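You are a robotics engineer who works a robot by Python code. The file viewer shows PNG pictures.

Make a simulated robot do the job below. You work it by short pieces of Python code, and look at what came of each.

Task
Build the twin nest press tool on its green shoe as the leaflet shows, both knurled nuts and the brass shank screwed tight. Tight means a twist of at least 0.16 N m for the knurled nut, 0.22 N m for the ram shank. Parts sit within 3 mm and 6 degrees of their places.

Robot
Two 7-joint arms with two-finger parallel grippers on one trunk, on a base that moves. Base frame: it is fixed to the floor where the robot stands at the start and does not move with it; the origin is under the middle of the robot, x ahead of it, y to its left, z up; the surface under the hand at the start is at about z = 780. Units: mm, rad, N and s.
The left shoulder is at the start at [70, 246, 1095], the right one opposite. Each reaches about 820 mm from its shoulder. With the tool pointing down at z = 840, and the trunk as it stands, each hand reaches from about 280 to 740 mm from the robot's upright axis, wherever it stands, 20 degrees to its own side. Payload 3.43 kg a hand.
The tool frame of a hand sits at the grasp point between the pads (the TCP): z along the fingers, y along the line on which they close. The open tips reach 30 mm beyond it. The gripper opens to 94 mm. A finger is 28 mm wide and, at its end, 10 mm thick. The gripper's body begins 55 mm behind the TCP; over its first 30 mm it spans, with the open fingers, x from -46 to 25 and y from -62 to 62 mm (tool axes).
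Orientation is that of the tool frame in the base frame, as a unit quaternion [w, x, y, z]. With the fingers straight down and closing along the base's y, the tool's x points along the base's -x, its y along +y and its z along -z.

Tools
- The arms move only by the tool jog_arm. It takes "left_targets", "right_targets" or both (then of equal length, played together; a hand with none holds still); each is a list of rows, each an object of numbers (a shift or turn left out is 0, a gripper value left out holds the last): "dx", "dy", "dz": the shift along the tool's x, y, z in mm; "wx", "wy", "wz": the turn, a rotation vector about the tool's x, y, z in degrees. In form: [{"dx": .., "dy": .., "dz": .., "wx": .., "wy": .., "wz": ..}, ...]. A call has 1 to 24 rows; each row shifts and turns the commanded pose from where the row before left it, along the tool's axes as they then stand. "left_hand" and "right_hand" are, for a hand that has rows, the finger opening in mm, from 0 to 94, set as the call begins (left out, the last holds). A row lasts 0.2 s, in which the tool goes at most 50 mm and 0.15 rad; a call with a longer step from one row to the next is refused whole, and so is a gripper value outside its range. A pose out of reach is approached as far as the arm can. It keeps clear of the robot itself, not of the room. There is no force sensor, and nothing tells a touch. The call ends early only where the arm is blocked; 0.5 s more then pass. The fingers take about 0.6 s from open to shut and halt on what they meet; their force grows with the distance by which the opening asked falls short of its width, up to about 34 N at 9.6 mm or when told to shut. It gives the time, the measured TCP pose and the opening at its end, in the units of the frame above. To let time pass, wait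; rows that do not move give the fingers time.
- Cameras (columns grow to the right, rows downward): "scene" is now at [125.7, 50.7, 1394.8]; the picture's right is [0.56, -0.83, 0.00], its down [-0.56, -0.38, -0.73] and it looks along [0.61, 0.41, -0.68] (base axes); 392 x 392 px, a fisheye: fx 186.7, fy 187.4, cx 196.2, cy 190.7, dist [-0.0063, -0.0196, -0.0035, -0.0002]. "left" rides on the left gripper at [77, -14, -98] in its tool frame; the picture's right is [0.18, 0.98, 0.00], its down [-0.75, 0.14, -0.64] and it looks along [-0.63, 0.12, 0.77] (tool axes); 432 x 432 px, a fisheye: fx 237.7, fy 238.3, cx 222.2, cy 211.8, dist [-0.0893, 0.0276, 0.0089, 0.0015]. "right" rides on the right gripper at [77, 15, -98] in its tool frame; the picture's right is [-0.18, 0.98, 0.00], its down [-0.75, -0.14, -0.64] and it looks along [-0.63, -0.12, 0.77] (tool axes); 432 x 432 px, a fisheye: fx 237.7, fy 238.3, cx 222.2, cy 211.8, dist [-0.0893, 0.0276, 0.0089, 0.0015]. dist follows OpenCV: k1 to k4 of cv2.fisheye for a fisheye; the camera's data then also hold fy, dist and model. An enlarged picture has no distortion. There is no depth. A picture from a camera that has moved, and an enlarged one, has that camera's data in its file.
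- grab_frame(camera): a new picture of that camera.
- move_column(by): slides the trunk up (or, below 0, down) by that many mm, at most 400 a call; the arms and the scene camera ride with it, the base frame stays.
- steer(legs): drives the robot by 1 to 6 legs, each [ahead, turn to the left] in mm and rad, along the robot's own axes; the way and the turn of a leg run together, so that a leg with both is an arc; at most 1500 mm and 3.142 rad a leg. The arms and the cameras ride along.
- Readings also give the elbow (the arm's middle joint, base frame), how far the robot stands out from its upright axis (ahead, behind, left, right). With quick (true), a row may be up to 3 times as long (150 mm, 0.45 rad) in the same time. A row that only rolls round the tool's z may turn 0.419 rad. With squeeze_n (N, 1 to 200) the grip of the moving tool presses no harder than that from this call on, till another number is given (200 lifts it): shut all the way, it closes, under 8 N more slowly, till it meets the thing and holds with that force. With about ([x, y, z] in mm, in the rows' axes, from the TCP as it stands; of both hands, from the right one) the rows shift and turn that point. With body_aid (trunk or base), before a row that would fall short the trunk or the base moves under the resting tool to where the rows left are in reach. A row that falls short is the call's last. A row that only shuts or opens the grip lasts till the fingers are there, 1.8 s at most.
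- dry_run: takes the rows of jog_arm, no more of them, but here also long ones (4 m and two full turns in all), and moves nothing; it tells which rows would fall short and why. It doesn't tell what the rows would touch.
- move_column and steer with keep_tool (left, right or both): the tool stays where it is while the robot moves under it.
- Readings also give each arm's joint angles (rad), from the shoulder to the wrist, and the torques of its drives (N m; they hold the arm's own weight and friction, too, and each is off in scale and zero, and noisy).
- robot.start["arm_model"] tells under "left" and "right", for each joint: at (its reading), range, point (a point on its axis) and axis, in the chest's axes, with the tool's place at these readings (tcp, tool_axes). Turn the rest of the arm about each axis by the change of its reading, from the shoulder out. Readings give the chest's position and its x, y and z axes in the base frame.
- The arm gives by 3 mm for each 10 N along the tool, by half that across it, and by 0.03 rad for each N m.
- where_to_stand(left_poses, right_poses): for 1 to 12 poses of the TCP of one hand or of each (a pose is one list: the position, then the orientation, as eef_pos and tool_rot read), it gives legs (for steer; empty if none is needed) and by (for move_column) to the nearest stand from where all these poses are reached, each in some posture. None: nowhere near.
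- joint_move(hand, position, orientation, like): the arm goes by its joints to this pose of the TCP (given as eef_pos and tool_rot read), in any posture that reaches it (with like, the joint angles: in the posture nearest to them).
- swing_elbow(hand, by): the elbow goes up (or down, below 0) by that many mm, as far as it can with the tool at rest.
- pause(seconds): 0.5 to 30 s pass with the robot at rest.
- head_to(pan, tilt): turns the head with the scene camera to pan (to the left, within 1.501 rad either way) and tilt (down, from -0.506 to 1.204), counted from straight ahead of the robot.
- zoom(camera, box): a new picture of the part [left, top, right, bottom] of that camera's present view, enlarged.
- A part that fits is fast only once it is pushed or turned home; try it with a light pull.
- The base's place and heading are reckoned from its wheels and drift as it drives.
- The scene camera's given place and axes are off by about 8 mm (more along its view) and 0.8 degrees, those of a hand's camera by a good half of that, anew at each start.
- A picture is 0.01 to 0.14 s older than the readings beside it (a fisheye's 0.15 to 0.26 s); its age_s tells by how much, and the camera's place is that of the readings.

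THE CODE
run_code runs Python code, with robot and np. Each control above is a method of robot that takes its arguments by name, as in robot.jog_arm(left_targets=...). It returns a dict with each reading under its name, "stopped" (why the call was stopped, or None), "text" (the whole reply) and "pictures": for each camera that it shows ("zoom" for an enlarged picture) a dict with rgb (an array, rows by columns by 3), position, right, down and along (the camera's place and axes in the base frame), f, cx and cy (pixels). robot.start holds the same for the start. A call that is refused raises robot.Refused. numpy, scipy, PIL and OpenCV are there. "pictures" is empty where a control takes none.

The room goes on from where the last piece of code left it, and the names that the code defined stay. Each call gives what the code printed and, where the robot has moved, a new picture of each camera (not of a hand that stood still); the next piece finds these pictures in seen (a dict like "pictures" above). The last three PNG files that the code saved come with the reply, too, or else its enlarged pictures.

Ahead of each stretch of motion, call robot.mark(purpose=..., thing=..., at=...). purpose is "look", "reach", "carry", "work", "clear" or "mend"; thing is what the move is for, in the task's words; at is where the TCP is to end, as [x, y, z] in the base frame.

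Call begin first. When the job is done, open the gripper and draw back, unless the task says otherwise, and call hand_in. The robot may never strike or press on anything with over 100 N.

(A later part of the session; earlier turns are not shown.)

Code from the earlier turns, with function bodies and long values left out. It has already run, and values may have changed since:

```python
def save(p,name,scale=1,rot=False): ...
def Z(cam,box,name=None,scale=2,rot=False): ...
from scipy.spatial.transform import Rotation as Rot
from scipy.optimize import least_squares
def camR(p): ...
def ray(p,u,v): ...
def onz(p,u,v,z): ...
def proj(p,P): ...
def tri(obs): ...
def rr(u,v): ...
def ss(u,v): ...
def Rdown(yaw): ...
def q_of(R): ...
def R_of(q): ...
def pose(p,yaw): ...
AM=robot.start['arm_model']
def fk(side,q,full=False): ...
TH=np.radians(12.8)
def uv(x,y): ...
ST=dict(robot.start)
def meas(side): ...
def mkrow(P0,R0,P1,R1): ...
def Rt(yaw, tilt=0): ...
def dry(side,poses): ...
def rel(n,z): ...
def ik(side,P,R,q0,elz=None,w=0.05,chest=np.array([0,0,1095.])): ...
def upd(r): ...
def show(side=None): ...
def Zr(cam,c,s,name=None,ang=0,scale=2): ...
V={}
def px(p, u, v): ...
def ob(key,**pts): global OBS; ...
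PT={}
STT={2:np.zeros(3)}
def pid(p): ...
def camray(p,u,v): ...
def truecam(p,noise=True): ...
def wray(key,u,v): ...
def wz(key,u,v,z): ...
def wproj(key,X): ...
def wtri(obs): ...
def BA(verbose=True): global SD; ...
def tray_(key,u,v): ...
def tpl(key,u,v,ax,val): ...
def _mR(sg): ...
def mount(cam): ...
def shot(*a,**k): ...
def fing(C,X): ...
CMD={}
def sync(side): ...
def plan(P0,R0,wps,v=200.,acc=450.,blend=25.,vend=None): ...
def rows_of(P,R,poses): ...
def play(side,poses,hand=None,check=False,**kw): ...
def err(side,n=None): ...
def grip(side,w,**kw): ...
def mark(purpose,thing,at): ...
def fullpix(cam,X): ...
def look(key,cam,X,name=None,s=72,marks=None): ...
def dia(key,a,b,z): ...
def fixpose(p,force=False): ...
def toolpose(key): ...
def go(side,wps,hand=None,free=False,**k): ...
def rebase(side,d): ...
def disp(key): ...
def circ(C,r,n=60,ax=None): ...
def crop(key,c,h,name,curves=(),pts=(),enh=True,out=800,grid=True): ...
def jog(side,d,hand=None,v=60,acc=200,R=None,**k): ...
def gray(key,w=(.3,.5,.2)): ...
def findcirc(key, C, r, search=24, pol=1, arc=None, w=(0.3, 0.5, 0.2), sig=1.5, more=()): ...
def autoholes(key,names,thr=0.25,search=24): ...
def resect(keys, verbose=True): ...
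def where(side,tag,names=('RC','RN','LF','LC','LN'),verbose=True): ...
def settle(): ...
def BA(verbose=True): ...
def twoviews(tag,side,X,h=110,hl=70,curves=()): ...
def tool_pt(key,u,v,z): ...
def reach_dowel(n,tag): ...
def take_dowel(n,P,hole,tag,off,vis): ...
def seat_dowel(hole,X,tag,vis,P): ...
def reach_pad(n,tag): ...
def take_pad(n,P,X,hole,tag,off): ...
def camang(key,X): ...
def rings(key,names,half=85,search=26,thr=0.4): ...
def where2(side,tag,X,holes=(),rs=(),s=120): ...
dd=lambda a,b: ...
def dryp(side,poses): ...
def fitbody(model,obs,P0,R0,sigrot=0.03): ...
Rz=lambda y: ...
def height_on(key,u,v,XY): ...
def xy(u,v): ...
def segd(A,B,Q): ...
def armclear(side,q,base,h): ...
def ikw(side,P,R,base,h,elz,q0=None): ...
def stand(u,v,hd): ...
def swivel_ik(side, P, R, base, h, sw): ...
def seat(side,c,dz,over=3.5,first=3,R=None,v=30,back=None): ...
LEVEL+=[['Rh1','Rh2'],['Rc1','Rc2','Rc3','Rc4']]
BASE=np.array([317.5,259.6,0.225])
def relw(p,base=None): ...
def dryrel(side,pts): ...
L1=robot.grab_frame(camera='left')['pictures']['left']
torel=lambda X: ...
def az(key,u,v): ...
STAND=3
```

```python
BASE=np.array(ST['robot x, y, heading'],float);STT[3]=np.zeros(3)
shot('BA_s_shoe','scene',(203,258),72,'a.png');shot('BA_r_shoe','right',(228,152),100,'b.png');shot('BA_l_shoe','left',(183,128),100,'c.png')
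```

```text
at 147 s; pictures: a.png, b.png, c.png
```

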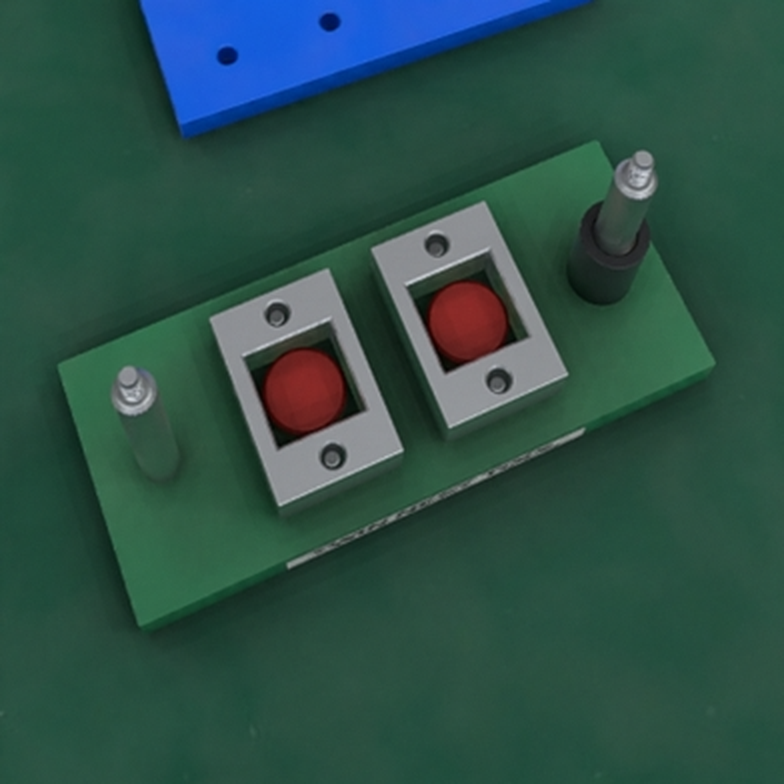

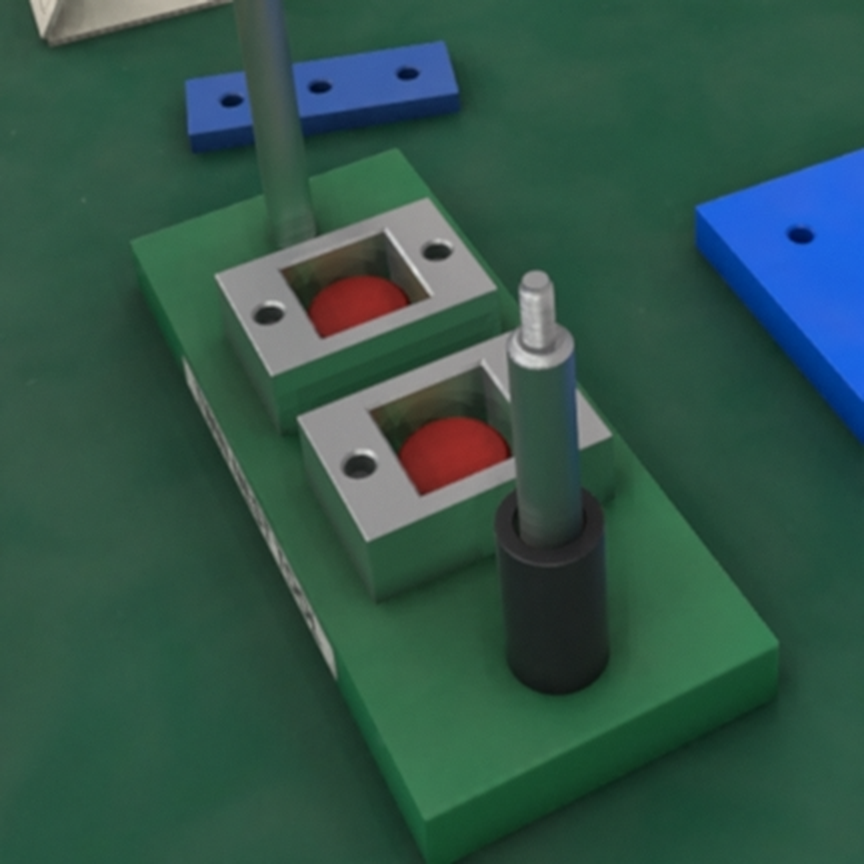

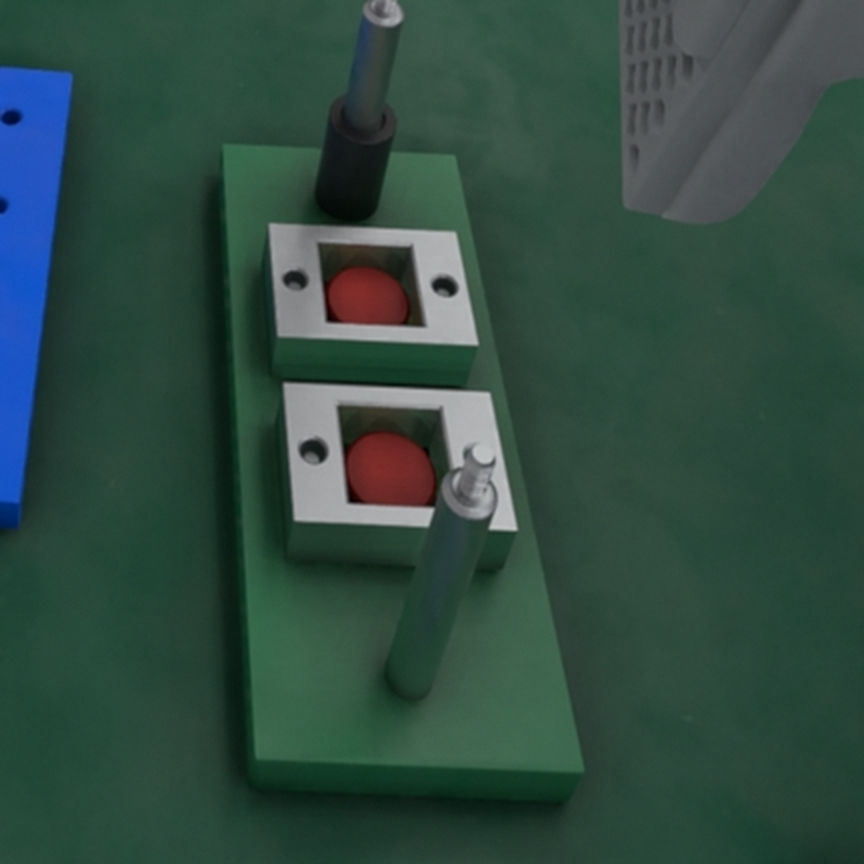

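```python
shot('BA_s_plate','scene',(98,234),80,'a.png');shot('BA_r_far','right',(218,226),80,'b.png');shot('BA_l_far','left',(305,55),100,'c.png')
shot('BA_s_leafL','scene',(40,248),65);shot('BA_s_far','scene',(143,210),65);shot('BA_l_tray','left',(258,146),80);shot('BA_r_tray','right',(135,155),90)
```

```text
at 147 s; pictures: a.png, b.png, c.png
```

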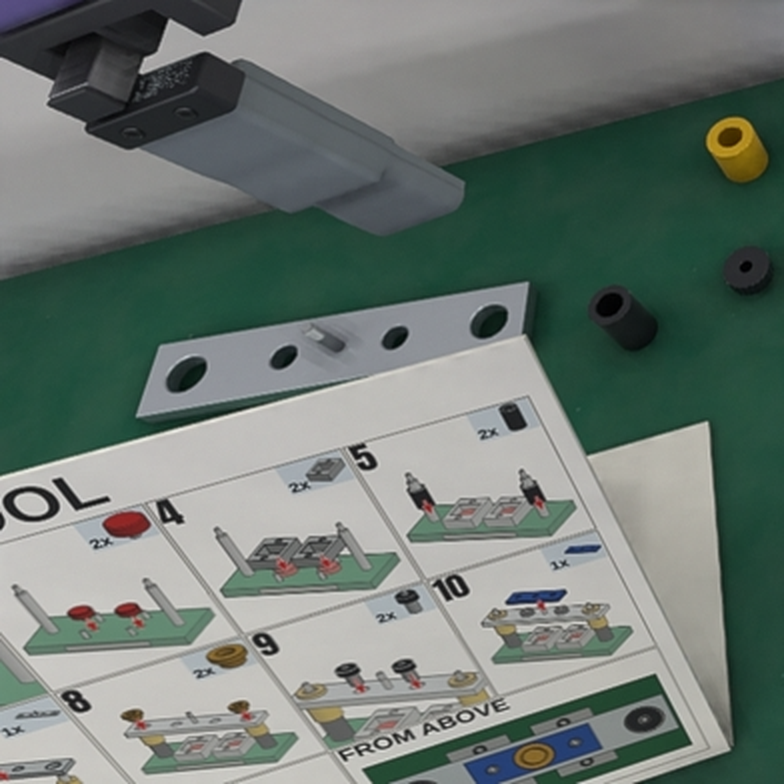

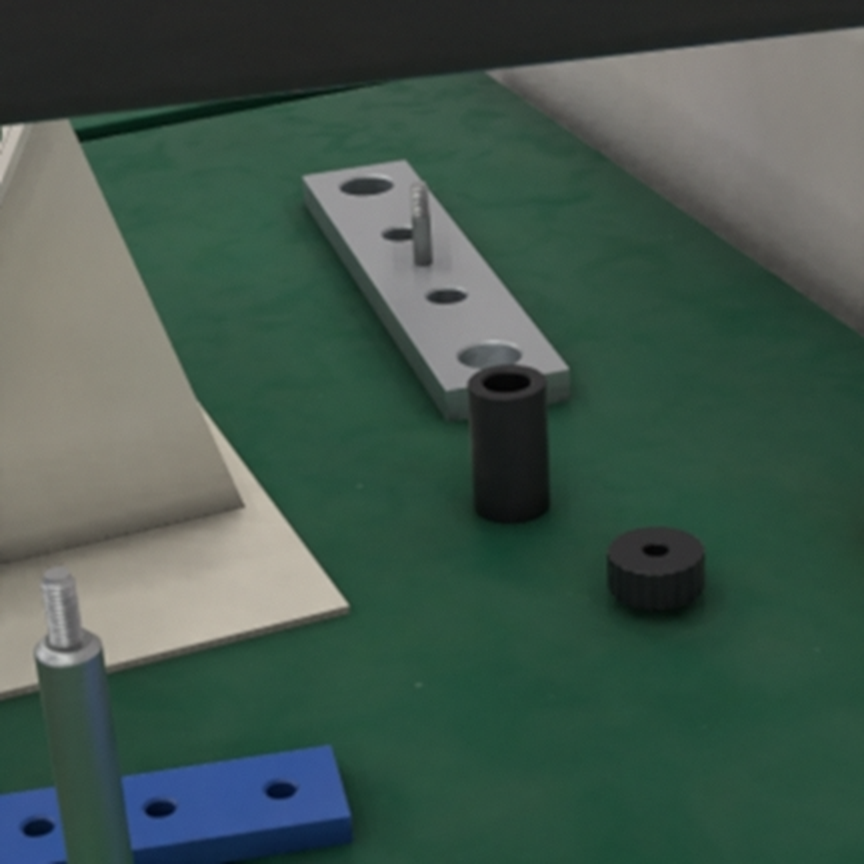

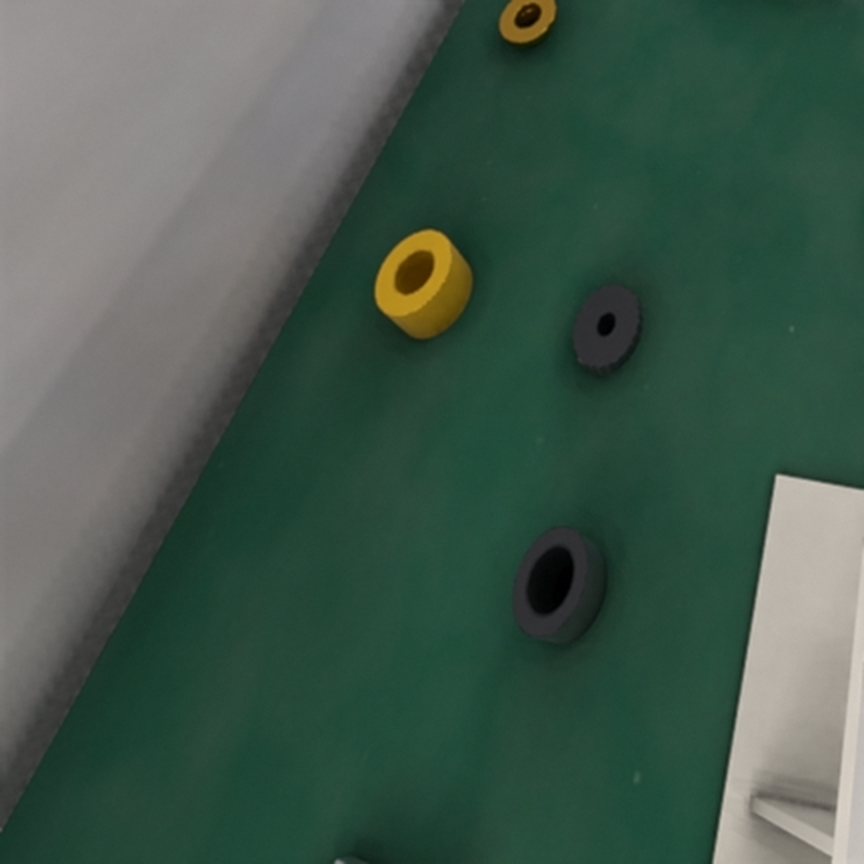

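```python
ob('BA_s_shoe',PL=(129,376),PR=(643,160),sFL=(58,366),sNL=(139,625),sFR=(598,141),sNR=(715,363),Lh1=(333,457),Lh2=(277,314),Rh1=(499,380),Rh2=(437,244),Lc1=(279,505),Lc2=(403,452),Lc3=(329,269),Lc4=(210,318),Rc1=(448,429),Rc2=(567,376),Rc3=(485,201),Rc4=(371,249),T1=(227,55),T2=(329,21),tNL=(181,124))
ob('BA_r_shoe',PR=(536,278),Lh1=(268,312),Lh2=(437,249),Rh1=(360,463),Lc1=(216,275),Lc2=(272,375),Lc3=(497,288),Lc4=(429,198),Rc1=(297,417),Rc2=(368,541),Rc3=(612,434),sNL=(131,243),sFL=(399,148),sFR=(779,640),sNR=(425,821),T1=(800,233),tNL=(696,207),st1=(231,100),st2=(319,86),st3=(408,72))
ob('BA_l_shoe',PL=(480,454),Lh2=(313,450),Rh2=(295,279),Rh1=(445,285),Lc3=(282,382),Lc4=(293,521),Lc1=(517,531),Lc2=(490,392),Rc3=(268,223),Rc4=(274,337),Rc1=(478,345),Rc2=(456,232),sFL=(253,759),sNL=(584,772),sFR=(223,144),sNR=(456,155),T4=(11,116),tNR=(72,72))
ob('AM_s_strap',st1=(394,491),st2=(428,383),st3=(460,283),PL=(699,258),foot=(185,153));ob('AM_r',st2=(372,330),st3=(455,329))
ob('BA_r_far',st1=(38,825),st2=(160,807),st3=(281,789),PL=(58,574),nutF=(656,549),slL=(507,380),ph1=(489,355),ph2=(446,295),ph3=(400,233),ph4=(366,185),pc3=(406,160),pc4=(302,176),pc1=(447,391),pc2=(570,368),foot=(349,605),pst=(420,185))
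ob('BA_s_plate',nutF=(745,266),slL=(609,303),yF=(730,135),ph1=(489,321),ph2=(395,337),ph3=(284,356),ph4=(186,373),pc2=(529,282),pc3=(160,346),pc4=(137,417),foot=(709,422),leaf=(526,334),pst=(309,329))
ob('BA_l_far',nutF=(607,324),slL=(550,581),yF=(414,272),bF=(528,15),foot=(776,474))
ob('AG_s_slL',slL=(333,393),nutF=(583,400),yF=(610,183),foot=(454,638),leaf=(93,203),pc2=(225,352),st3=(714,759))
ob('s1_far',nutF=(143,339),bF=(787,121),yF=(294,12));ob('s1_plate',ph4=(247,304),ph3=(393,359),ph2=(570,428),pc4=(124,337),pc3=(266,236),pc1=(737,582),pst=(408,312))
LEVEL+=[['st1','st2','st3'],['ph1','ph2','ph3','ph4'],['pc1','pc2','pc3','pc4']]
BA();print(STT)
for n in ['slL','yF','nutF','bF','ph1','ph2','ph3','ph4','pc1','pc2','pc3','pc4','pst','leaf','foot','st1','st2','st3']: print(n,PT[n],SD[n],uv(*PT[n][:2]))
save(V['BA_s_leafL'],'a.png',2,False)
```

```text
left [ 2.02 -0.01 -7.03] [ 0.22  0.24 -0.21] sd [0.25 0.33 0.66] [0.05 0.05 0.07]
right [ 1.97 -1.04 -2.3 ] [ 0.13 -0.03 -0.19] sd [0.21 0.3  0.55] [0.06 0.05 0.05]
scene [-4.03  2.92 16.51] [-0.12 -0.35  0.29] sd [1.14 1.14 1.06] [0.11 0.11 0.08]
rms mm 0.29 worst [('AM_s', 'Rc1', 1.08), ('BA_s_plate', 'yF', 1.07), ('BA_r_shoe', 'sFR', 0.96), ('BA_l_shoe', 'Rc4', 0.96), ('BA_s_shoe', 'sFL', 0.81)] chi2 243 n 932
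{2: array([ 0.,  0., -0.]), 1: array([-0.89, -2.46, -0.  ]), 3: array([0.63, 1.67, 0.01])}
slL [828.45 659.37 829.44] [0.61 0.63 1.07] [953.94 459.44]
yF [958.41 600.24 819.38] [0.81 0.61 1.23] [1067.58  372.99]
nutF [862.45 582.89 798.91] [0.53 0.52 0.95] [970.15 377.33]
bF [1002.46  469.26  800.48] [1.01 0.48 1.42] [1081.51  235.5 ]
ph1 [839.2  757.33 793.36] [0.97 1.68 1.33] [986.13 552.59]
ph2 [832.94 818.68 793.37] [0.79 1.57 1.33] [993.62 613.8 ]
ph3 [825.57 890.19 793.37] [0.84 1.82 1.33] [1002.28  685.16]
ph4 [818.95 952.25 793.37] [0.89 2.04 1.33] [1009.57  747.15]
pc1 [817.79 731.13 792.96] [0.71 1.35 1.31] [959.44 531.78]
pc2 [866.99 736.65 792.96] [0.95 1.41 1.31] [1008.64  526.27]
pc3 [841.08 978.2  792.96] [0.94 2.09 1.31] [1036.9   767.55]
pc4 [792.03 972.63 792.96] [0.88 2.06 1.31] [987.83 772.99]
pst [828.91 853.73 828.84] [0.92 2.4  1.8 ] [997.45 648.87]
leaf [ 721.96  591.81 1042.78] [1.71 1.99 2.69] [835.13 417.15]
foot [760.73 599.82 782.16] [0.54 0.56 0.99] [874.72 416.38]
st1 [653.26 487.39 788.88] [0.55 0.84 0.76] [745.01 330.55]
st2 [689.19 488.39 788.89] [0.5  0.85 0.75] [780.27 323.56]
st3 [725.37 489.02 788.88] [0.48 0.74 0.75] [815.68 316.16]
at 147 s; pictures: a.png
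```

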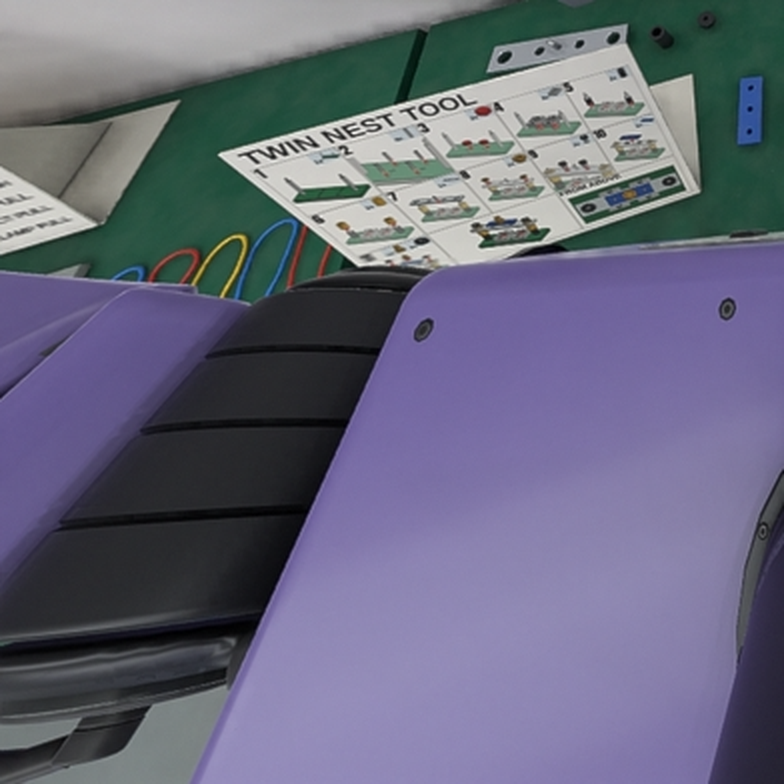

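```python
E0=PT['leaf'].copy();E1=wz('BA_s_leafL',219,154,E0[2]);print(E0,E1,np.linalg.norm(E1-E0))
F0=np.array([573.,559,780])
LEAF=np.array([E0+(E1-E0)*a+(F0-E0)*b for a in np.linspace(0,1,44) for b in np.linspace(0,1,16)])
def w2(P,R=None,st=None):
    s=STT[STAND if st is None else st];Rz_=Rot.from_rotvec([0,0,s[2]]).as_matrix();c0=np.array([700.,280,0])
    X=Rz_@(np.array(P,float)-c0)+c0+[s[0],s[1],0];return X if R is None else (X,Rz_@R)
def o2(P,R):
    s=STT[STAND];Rz_=Rot.from_rotvec([0,0,s[2]]).as_matrix();c0=np.array([700.,280,0])
    return Rz_.T@(np.array(P,float)-c0-[s[0],s[1],0])+c0,Rz_.T@R
def measw(side): return w2(*meas(side))
def sync(side): CMD[side]=measw(side)
def err(side,n=None):
    P,R=measw(side);Pc,Rc=CMD[side]
    print(side,'rows',n,'at',P,'meas-cmd',P-Pc,'rot',np.degrees(Rot.from_matrix(R@Rc.T).as_rotvec()),'w',ST[side+'_width'],'t',ST['t'])
def basew():
    b=np.array(ST['robot x, y, heading'],float);return np.r_[w2([b[0],b[1],0])[:2],b[2]+STT[STAND][2]]
def ik3(side,P,R,j3,base=None,h=None,q0=None):
    base=basew() if base is None else base;h=ST['chest position'][2] if h is None else h
    Rb=Rz(np.degrees(base[2]));Pl=Rb.T@(np.array(P,float)-[base[0],base[1],h]);Rl=Rb.T@R;rg=np.array(AM[side]['range'])
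    def f(q):
        p,r_=fk(side,q);return list(p-Pl)+list(200*Rot.from_matrix(Rl.T@r_).as_rotvec())+[30*(q[2]-j3)]
    s=least_squares(f,np.array([2.1,.6,j3,1.6,-.5,-1.0,0.3]) if q0 is None else q0,bounds=(rg[:,0],rg[:,1]))
    return s.x,np.linalg.norm(s.fun[:6])
b=basew();h=ST['chest position'][2];YL=-72.2
poses=dict(hover=np.r_[PT['slL'][:2],1120],slL=np.r_[PT['slL'][:2],850],plate=np.r_[PT['pst'][:2],813],yF=np.r_[PT['yF'][:2],838],bF=np.r_[PT['bF'][:2],820],PLhi=np.r_[PT['PL'][:2],1015],PLlo=np.r_[PT['PL'][:2],878],PRhi=np.r_[PT['PR'][:2],1005],mid=np.r_[(PT['PL']+PT['PR'])[:2]/2,930])
for j3 in (0.1,0.4,0.7):
    for n,P in poses.items():
        q,e=ik3('left',P,Rt(YL),j3);print(j3,n,q,round(e,1),armclear('left',q,b,h))
```

```text
[ 721.96  591.81 1042.78] [ 632.49 1003.3  1042.78] 421.1112459232308
0.1 hover [ 2.89  0.78  0.1   2.02 -0.55 -1.28 -0.44] 0.0 {'fore': 240, 'wrist': 119, 'cam': 182, 'elbow': array([ 545.,  773., 1449.])}
0.1 slL [ 2.05  0.55  0.1   1.8  -0.93 -0.45 -0.56] 0.0 {'fore': 58, 'wrist': 57, 'cam': 102, 'elbow': array([ 697.,  716., 1344.])}
0.1 plate [ 1.87  0.9   0.1   1.34 -0.53 -0.62 -1.31] 0.0 {'fore': 58, 'wrist': 103, 'cam': 156, 'elbow': array([ 648.,  795., 1279.])}
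0.1 yF [ 1.79  0.16  0.1   1.2  -0.06 -0.7  -1.  ] 0.0 {'fore': 122, 'wrist': 175, 'cam': 208, 'elbow': array([ 746.,  611., 1288.])}
0.1 bF [ 1.54 -0.12  0.1   0.72  0.11 -0.96 -0.76] 0.0 {'fore': 116, 'wrist': 246, 'cam': 244, 'elbow': array([ 744.,  529., 1216.])}
0.1 PLhi [ 2.92 -0.39  0.64  2.37  0.6  -0.46 -0.85] 2.5 {'fore': 214, 'wrist': 152, 'cam': 128, 'elbow': array([ 535.,  445., 1503.])}
0.1 PLlo [ 2.25 -0.4   0.48  2.18 -1.43 -0.16  0.88] 1.5 {'fore': 160, 'wrist': 132, 'cam': 83, 'elbow': array([ 675.,  443., 1398.])}
0.1 PRhi [ 2.34 -0.4   0.85  1.64 -0.3  -0.88  0.26] 2.7 {'fore': 330, 'wrist': 331, 'cam': 280, 'elbow': array([ 654.,  436., 1420.])}
0.1 mid [ 2.34 -0.4   0.68  1.96 -0.52 -0.46  0.22] 2.0 {'fore': 252, 'wrist': 231, 'cam': 179, 'elbow': array([ 658.,  439., 1418.])}
0.4 hover [ 2.74  1.12  0.4   2.02 -0.72 -1.63 -0.15] 0.0 {'fore': 236, 'wrist': 119, 'cam': 182, 'elbow': array([ 544.,  828., 1369.])}
0.4 slL [ 1.94  0.87  0.4   1.8  -1.28 -0.78 -0.29] 0.0 {'fore': 51, 'wrist': 57, 'cam': 102, 'elbow': array([ 656.,  784., 1300.])}
0.4 plate [ 1.78  1.09  0.4   1.34 -0.89 -0.78 -1.08] 0.0 {'fore': 44, 'wrist': 103, 'cam': 156, 'elbow': array([ 612.,  823., 1257.])}
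0.4 yF [ 1.74  0.37  0.4   1.2  -0.55 -0.8  -0.69] 0.0 {'fore': 117, 'wrist': 175, 'cam': 208, 'elbow': array([ 736.,  662., 1272.])}
0.4 bF [ 1.51 -0.    0.4   0.72 -0.27 -1.   -0.62] 0.0 {'fore': 105, 'wrist': 246, 'cam': 244, 'elbow': array([ 746.,  554., 1209.])}
0.4 PLhi [ 2.92 -0.39  0.65  2.37  0.57 -0.46 -0.82] 1.1 {'fore': 215, 'wrist': 153, 'cam': 130, 'elbow': array([ 535.,  446., 1504.])}
0.4 PLlo [ 2.25 -0.4   0.49  2.18 -1.43 -0.17  0.88] 0.3 {'fore': 162, 'wrist': 133, 'cam': 84, 'elbow': array([ 675.,  443., 1398.])}
0.4 PRhi [ 2.34 -0.4   0.85  1.64 -0.31 -0.89  0.27] 1.6 {'fore': 330, 'wrist': 332, 'cam': 281, 'elbow': array([ 655.,  436., 1419.])}
0.4 mid [ 2.34 -0.4   0.68  1.96 -0.53 -0.47  0.23] 1.0 {'fore': 253, 'wrist': 232, 'cam': 180, 'elbow': array([ 658.,  439., 1418.])}
0.7 hover [ 2.51  1.26  0.7   2.02 -0.76 -1.81 -0.03] 0.0 {'fore': 223, 'wrist': 119, 'cam': 182, 'elbow': array([ 547.,  843., 1326.])}
0.7 slL [ 1.75  1.05  0.7   1.8  -1.39 -1.   -0.23] 0.0 {'fore': 41, 'wrist': 57, 'cam': 102, 'elbow': array([ 627.,  812., 1261.])}
0.7 plate [ 1.61  1.2   0.7   1.34 -1.06 -0.9  -0.98] 0.0 {'fore': 32, 'wrist': 103, 'cam': 156, 'elbow': array([ 589.,  835., 1237.])}
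0.7 yF [ 1.63  0.53  0.7   1.2  -0.88 -0.96 -0.51] 0.0 {'fore': 105, 'wrist': 175, 'cam': 208, 'elbow': array([ 722.,  698., 1246.])}
0.7 bF [ 1.45  0.1   0.7   0.72 -0.61 -1.09 -0.49] 0.0 {'fore': 90, 'wrist': 246, 'cam': 244, 'elbow': array([ 744.,  577., 1196.])}
0.7 PLhi [ 2.64 -0.04  0.7   2.37 -0.57 -0.52  0.2 ] 0.0 {'fore': 216, 'wrist': 153, 'cam': 131, 'elbow': array([ 616.,  539., 1497.])}
0.7 PLlo [ 1.88  0.15  0.7   2.18 -1.58 -0.85  0.98] 0.0 {'fore': 127, 'wrist': 133, 'cam': 84, 'elbow': array([ 742.,  592., 1322.])}
0.7 PRhi [ 2.33 -0.4   0.85  1.64 -0.32 -0.89  0.29] 0.6 {'fore': 330, 'wrist': 333, 'cam': 282, 'elbow': array([ 655.,  436., 1418.])}
0.7 mid [ 2.3  -0.36  0.7   1.96 -0.66 -0.51  0.35] 0.0 {'fore': 251, 'wrist': 232, 'cam': 180, 'elbow': array([ 669.,  450., 1413.])}
at 147 s; pictures: none, as the robot has not moved
```

```python
sync('left');RLs=Rt(YL)
def clr(): print('q',np.array(ST['left_joint angles']),armclear('left',np.array(ST['left_joint angles']),basew(),ST['chest position'][2]),ST['left_elbow'])
X=np.r_[PT['slL'][:2],828.5]
mark('reach','black sleeve',np.r_[X[:2],850])
go('left',[(np.r_[X[:2],1140],RLs,60),(np.r_[X[:2],920],RLs)],hand=52,v=180)
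settle();clr()
look('BB_l','left',X,'a.png',90)
look('BB_s','scene',[740,690,1060],'b.png',110)
look('BB_r','right',[760,660,960],'c.png',90)
```

```text
left rows 13 at [831.96 660.7  920.3 ] meas-cmd [3.51 1.34 0.3 ] rot [-0.13 -0.19 -0.15] w 52.7 t 150.1
q [ 1.98  1.16  0.66  1.93 -1.27 -1.2  -0.2 ] {'fore': 78, 'wrist': 57, 'cam': 77, 'elbow': array([ 596.,  830., 1284.])} [604.7, 828.9, 1284.1]
at 151 s; pictures: scene, left, a.png, b.png, c.png
```

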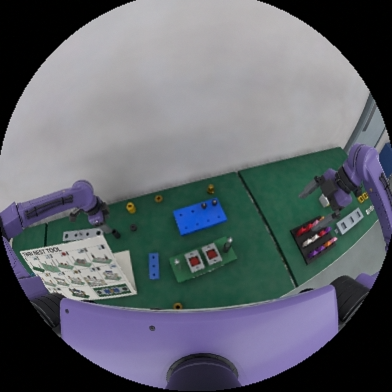

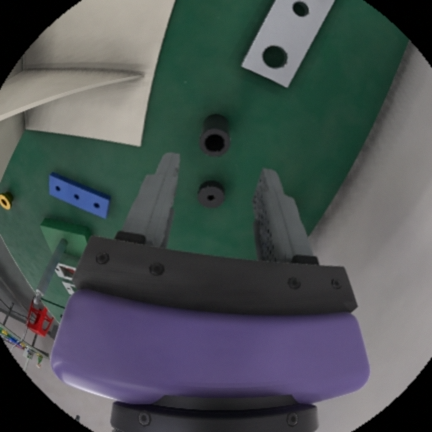

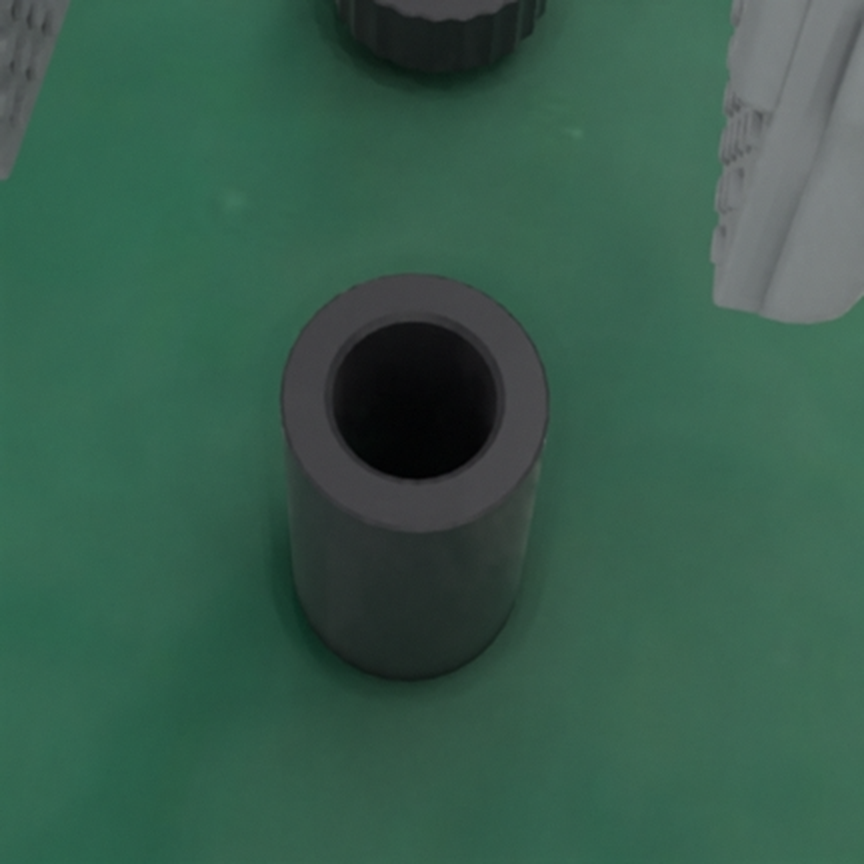

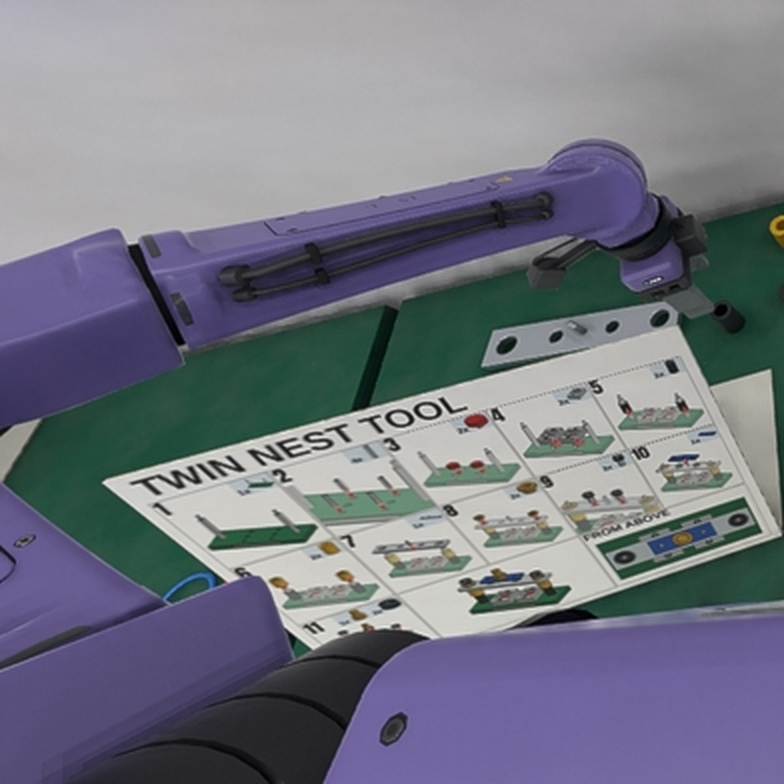

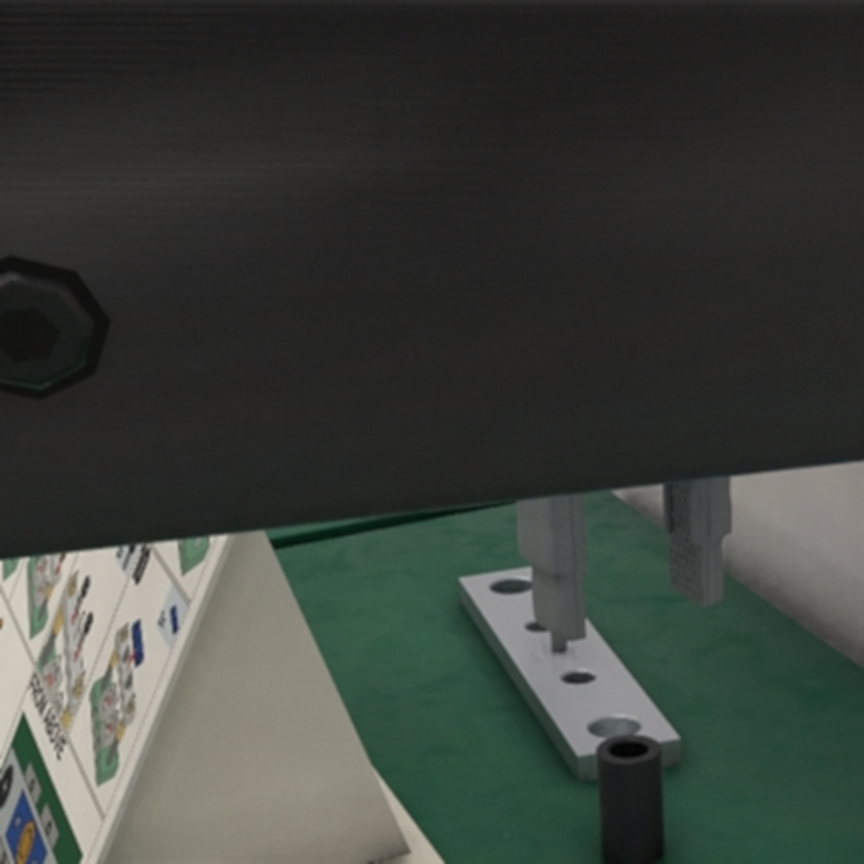

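```python
shot('BB_l_plate','left',(280,48),90,'a.png');shot('BB_l_nut','left',(180,172),100,'b.png');shot('BB_l_strap','left',(78,196),72,'c.png')
s,v=findcirc('BB_l',X-[0,0,1],8.5,45,pol=1);c=wproj('BB_l',X)+s;print(s,v,c);ob('BB_l',slL=tuple(c))
```

```text
[-5.25 -6.  ] 0.8008273530755715 [414.52 393.79]
at 151 s; pictures: a.png, b.png, c.png
```

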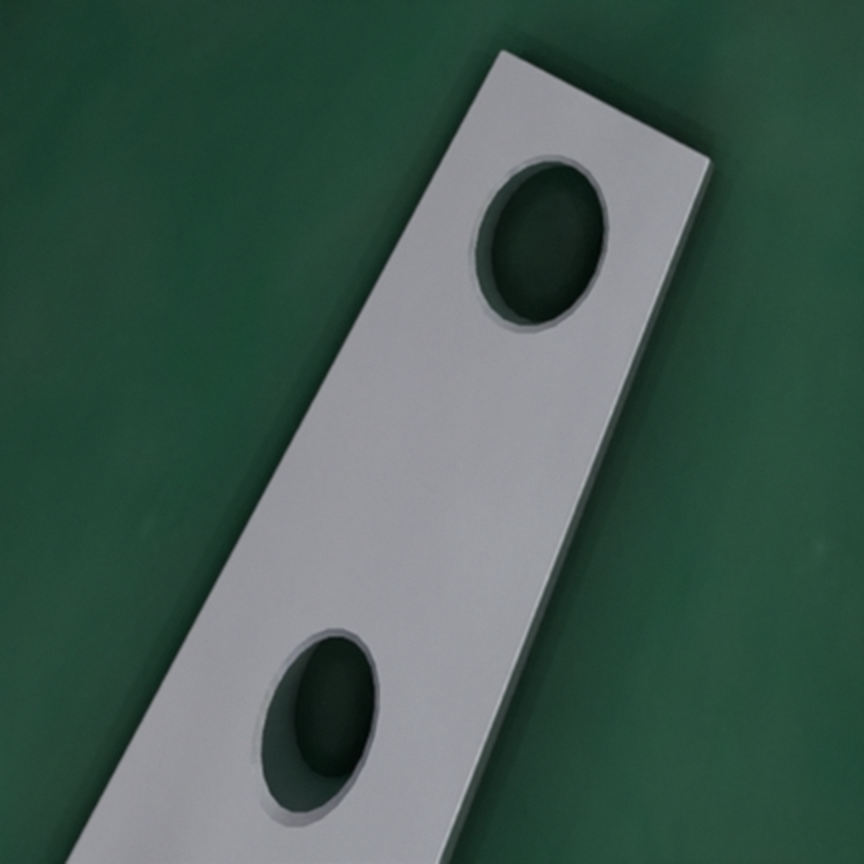

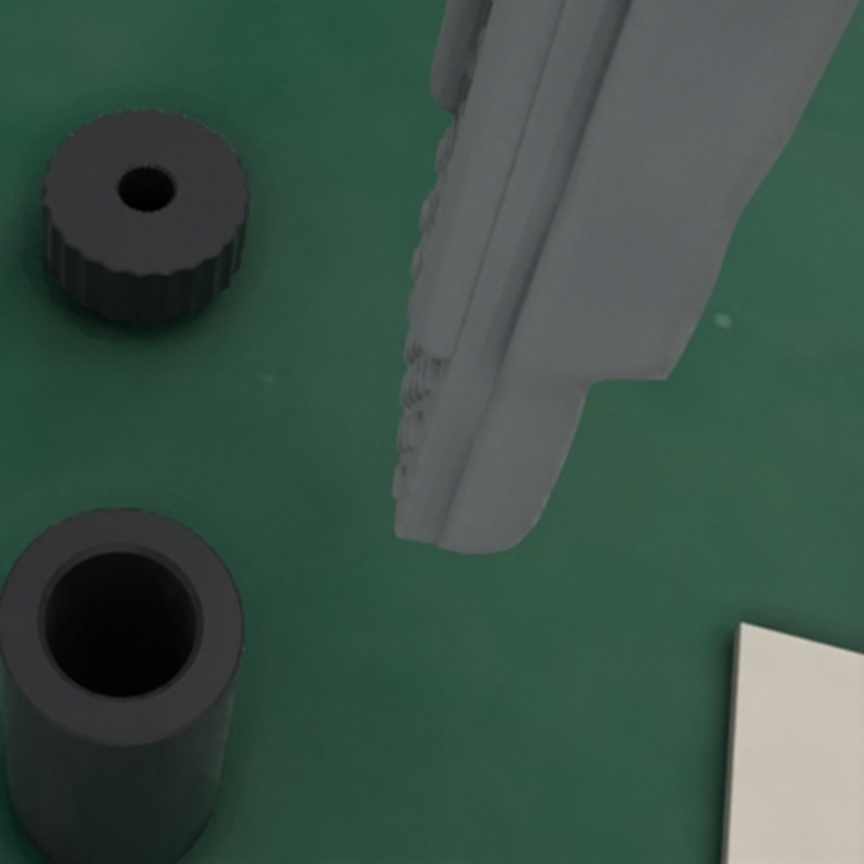

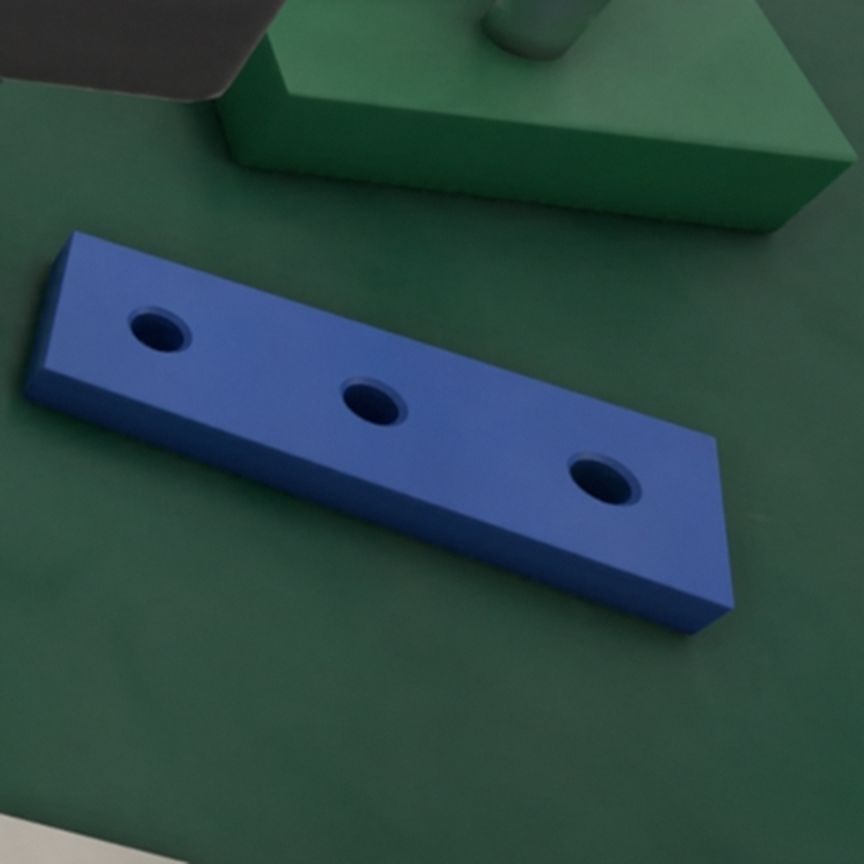

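```python
ob('BB_l_plate',pc2=(502,50),pc1=(712,160));ob('BB_l_nut',nutF=(147,185),foot=(741,622));ob('BB_l_strap',st3=(160,329),st2=(374,401),st1=(605,478),sFL=(290,93),sNL=(856,160))
for n,r_ in (('ph1',13.3),('ph2',9.3)):
    s,v=findcirc('BB_l_plate',PT[n]-[0,0,1],r_-1,30,pol=1);print(n,s,v);ob('BB_l_plate',**{n:tuple(wproj('BB_l_plate',PT[n])+s)})
BA()
P,R=toolpose('BB_l');X=PT['slL'];print(P,P-CMD['left'][0],X,R.T@(X-P))
crop('BB_l_plate',(432,432),432,'b.png',[circ(PT['ph1']-[0,0,1],12.3),circ(PT['ph2']-[0,0,1],8.3)],enh=False)
rebase('left',P-CMD['left'][0])
go('left',[(np.r_[X[:2],885],RLs,15),(np.r_[X[:2],849.8],RLs)],v=90,acc=250)
settle();clr()
look('BC_l','left',X-[0,0,15],'a.png',110)
s,v=findcirc('BC_l',X-[0,0,1],8.5,45,pol=1);print(s,v,tool_pt('BC_l',*(wproj('BC_l',X)+s),X[2]))
```

```text
ph1 [-5.5   0.25] 0.8641800252048942
ph2 [-6.   2.5] 0.8906844020345422
left [ 2.02 -0.   -7.  ] [ 0.22  0.24 -0.21] sd [0.24 0.33 0.63] [0.05 0.05 0.06]
right [ 1.97 -1.04 -2.27] [ 0.13 -0.03 -0.19] sd [0.21 0.3  0.53] [0.05 0.05 0.05]
scene [-3.92  3.03 16.67] [-0.11 -0.36  0.29] sd [1.06 1.13 1.04] [0.11 0.1  0.08]
rms mm 0.30 worst [('BA_s_plate', 'yF', 1.08), ('AM_s', 'Rc1', 1.04), ('BA_l_shoe', 'Rc4', 0.97), ('BA_r_shoe', 'sFR', 0.96), ('BA_r_far', 'pst', 0.86)] chi2 251 n 956
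[831.58 661.9  919.89] [ 3.13  2.53 -0.11] [828.7  659.35 829.39] [-1.34 -3.68 90.5 ]
left rows 6 at [826.09 658.93 850.5 ] meas-cmd [-2.61 -0.42  0.7 ] rot [-0.13 -0.19 -0.16] w 52.7 t 152.4
q [ 1.78  1.06  0.66  1.83 -1.4  -0.99 -0.22] {'fore': 38, 'wrist': 51, 'cam': 97, 'elbow': array([ 625.,  814., 1263.])} [628.4, 808.9, 1260.9]
[-4.5 -8. ] 0.7963389596230023 (array([-1.28,  3.14, 20.53]), array([829.44, 658.8 , 829.39]))
at 153 s; pictures: scene, left, b.png, a.png
```

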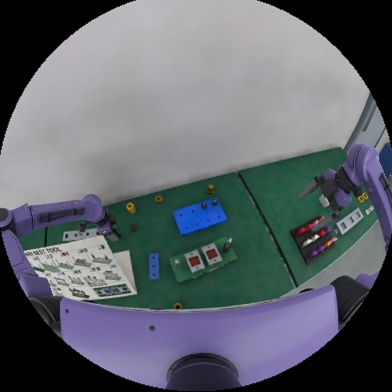

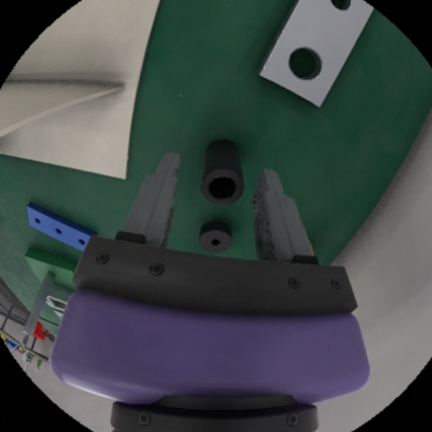

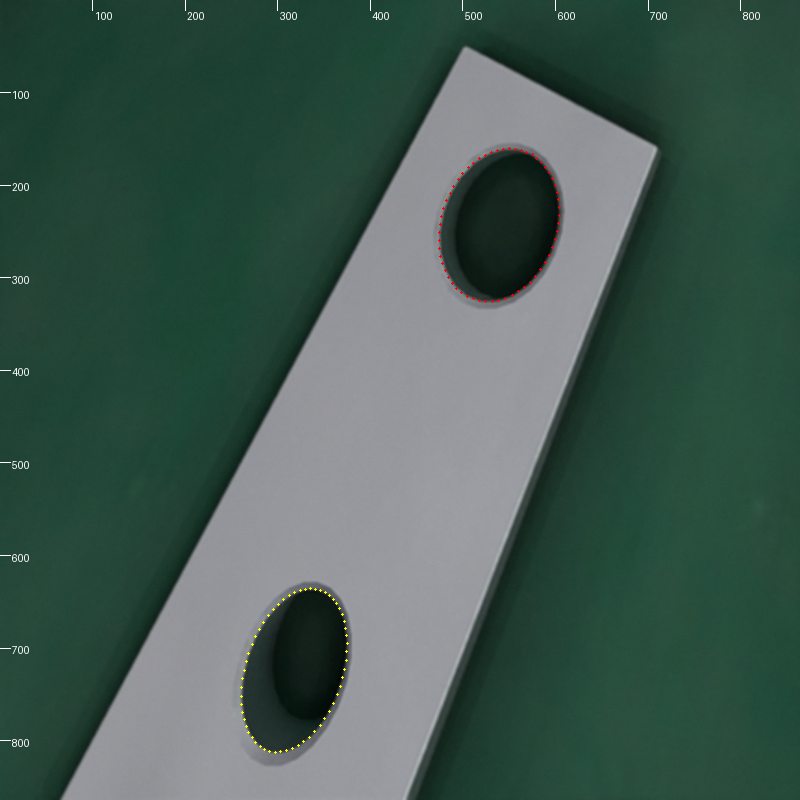

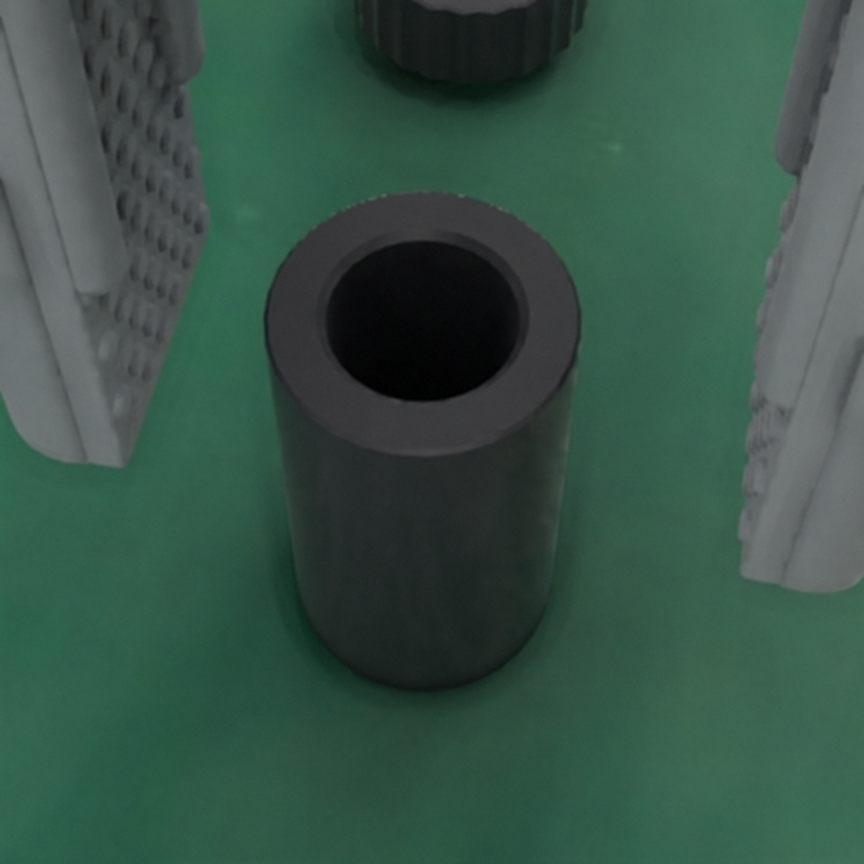

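```python
def pathclear(side,poses,j3=None):
    q=np.array(ST[side+'_joint angles']);j3=q[2] if j3 is None else j3;b=basew();h=ST['chest position'][2];m=dict(fore=999,wrist=999,cam=999)
    for P,R in poses:
        q,e=ik3(side,P,R,j3,b,h,q);c=armclear(side,q,b,h)
        for k in m: m[k]=min(m[k],c[k])
    return m
e,_=tool_pt('BC_l',*(wproj('BC_l',X)+s),X[2])
jog('left',RLs@np.array([e[0],e[1],0]),v=25);grip('left',0)
rebase('left',[-1.5,0,0])
P0=CMD['left'][0].copy();Q=np.r_[PT['PL'][:2],1009.]
wps=[(np.r_[P0[:2],950],None,45),([860,455,1022],RLs,70),(np.r_[Q[:2],1022],RLs,12),(Q,RLs)]
m=pathclear('left',plan(*CMD['left'],wps,180));print(m);assert min(m.values())>30
mark('carry','black sleeve',np.r_[Q[:2],878])
go('left',wps,v=180)
settle();clr()
look('BD_l','left',PT['PL']+[0,0,15],'a.png',110)
look('BD_r','right',PT['PL']+[0,0,20],'b.png',72)
look('BD_l2','left',[PT['sFL'],PT['sNL'],PT['st2']],'c.png',150)
```

```text
left rows 2 at [829.4  657.55 850.7 ] meas-cmd [-2.68 -1.54  0.9 ] rot [-0.13 -0.19 -0.16] w 52.7 t 153.9
left rows None at [829.3  657.55 850.7 ] meas-cmd [-2.78 -1.54  0.9 ] rot [-0.13 -0.19 -0.16] w 27.5 t 154.4
{'fore': 47, 'wrist': 55, 'cam': 77}
left rows 16 at [ 672.61  382.36 1008.1 ] meas-cmd [-1.29 -1.06 -0.9 ] rot [-0.13 -0.19 -0.16] w 27.5 t 158.1
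q [ 2.14  0.39  0.95  2.37 -1.13 -1.11  0.84] {'fore': 199, 'wrist': 153, 'cam': 129, 'elbow': array([ 703.,  656., 1391.])} [707.9, 656.0, 1390.0]
at 159 s; pictures: scene, left, a.png, b.png, c.png
```

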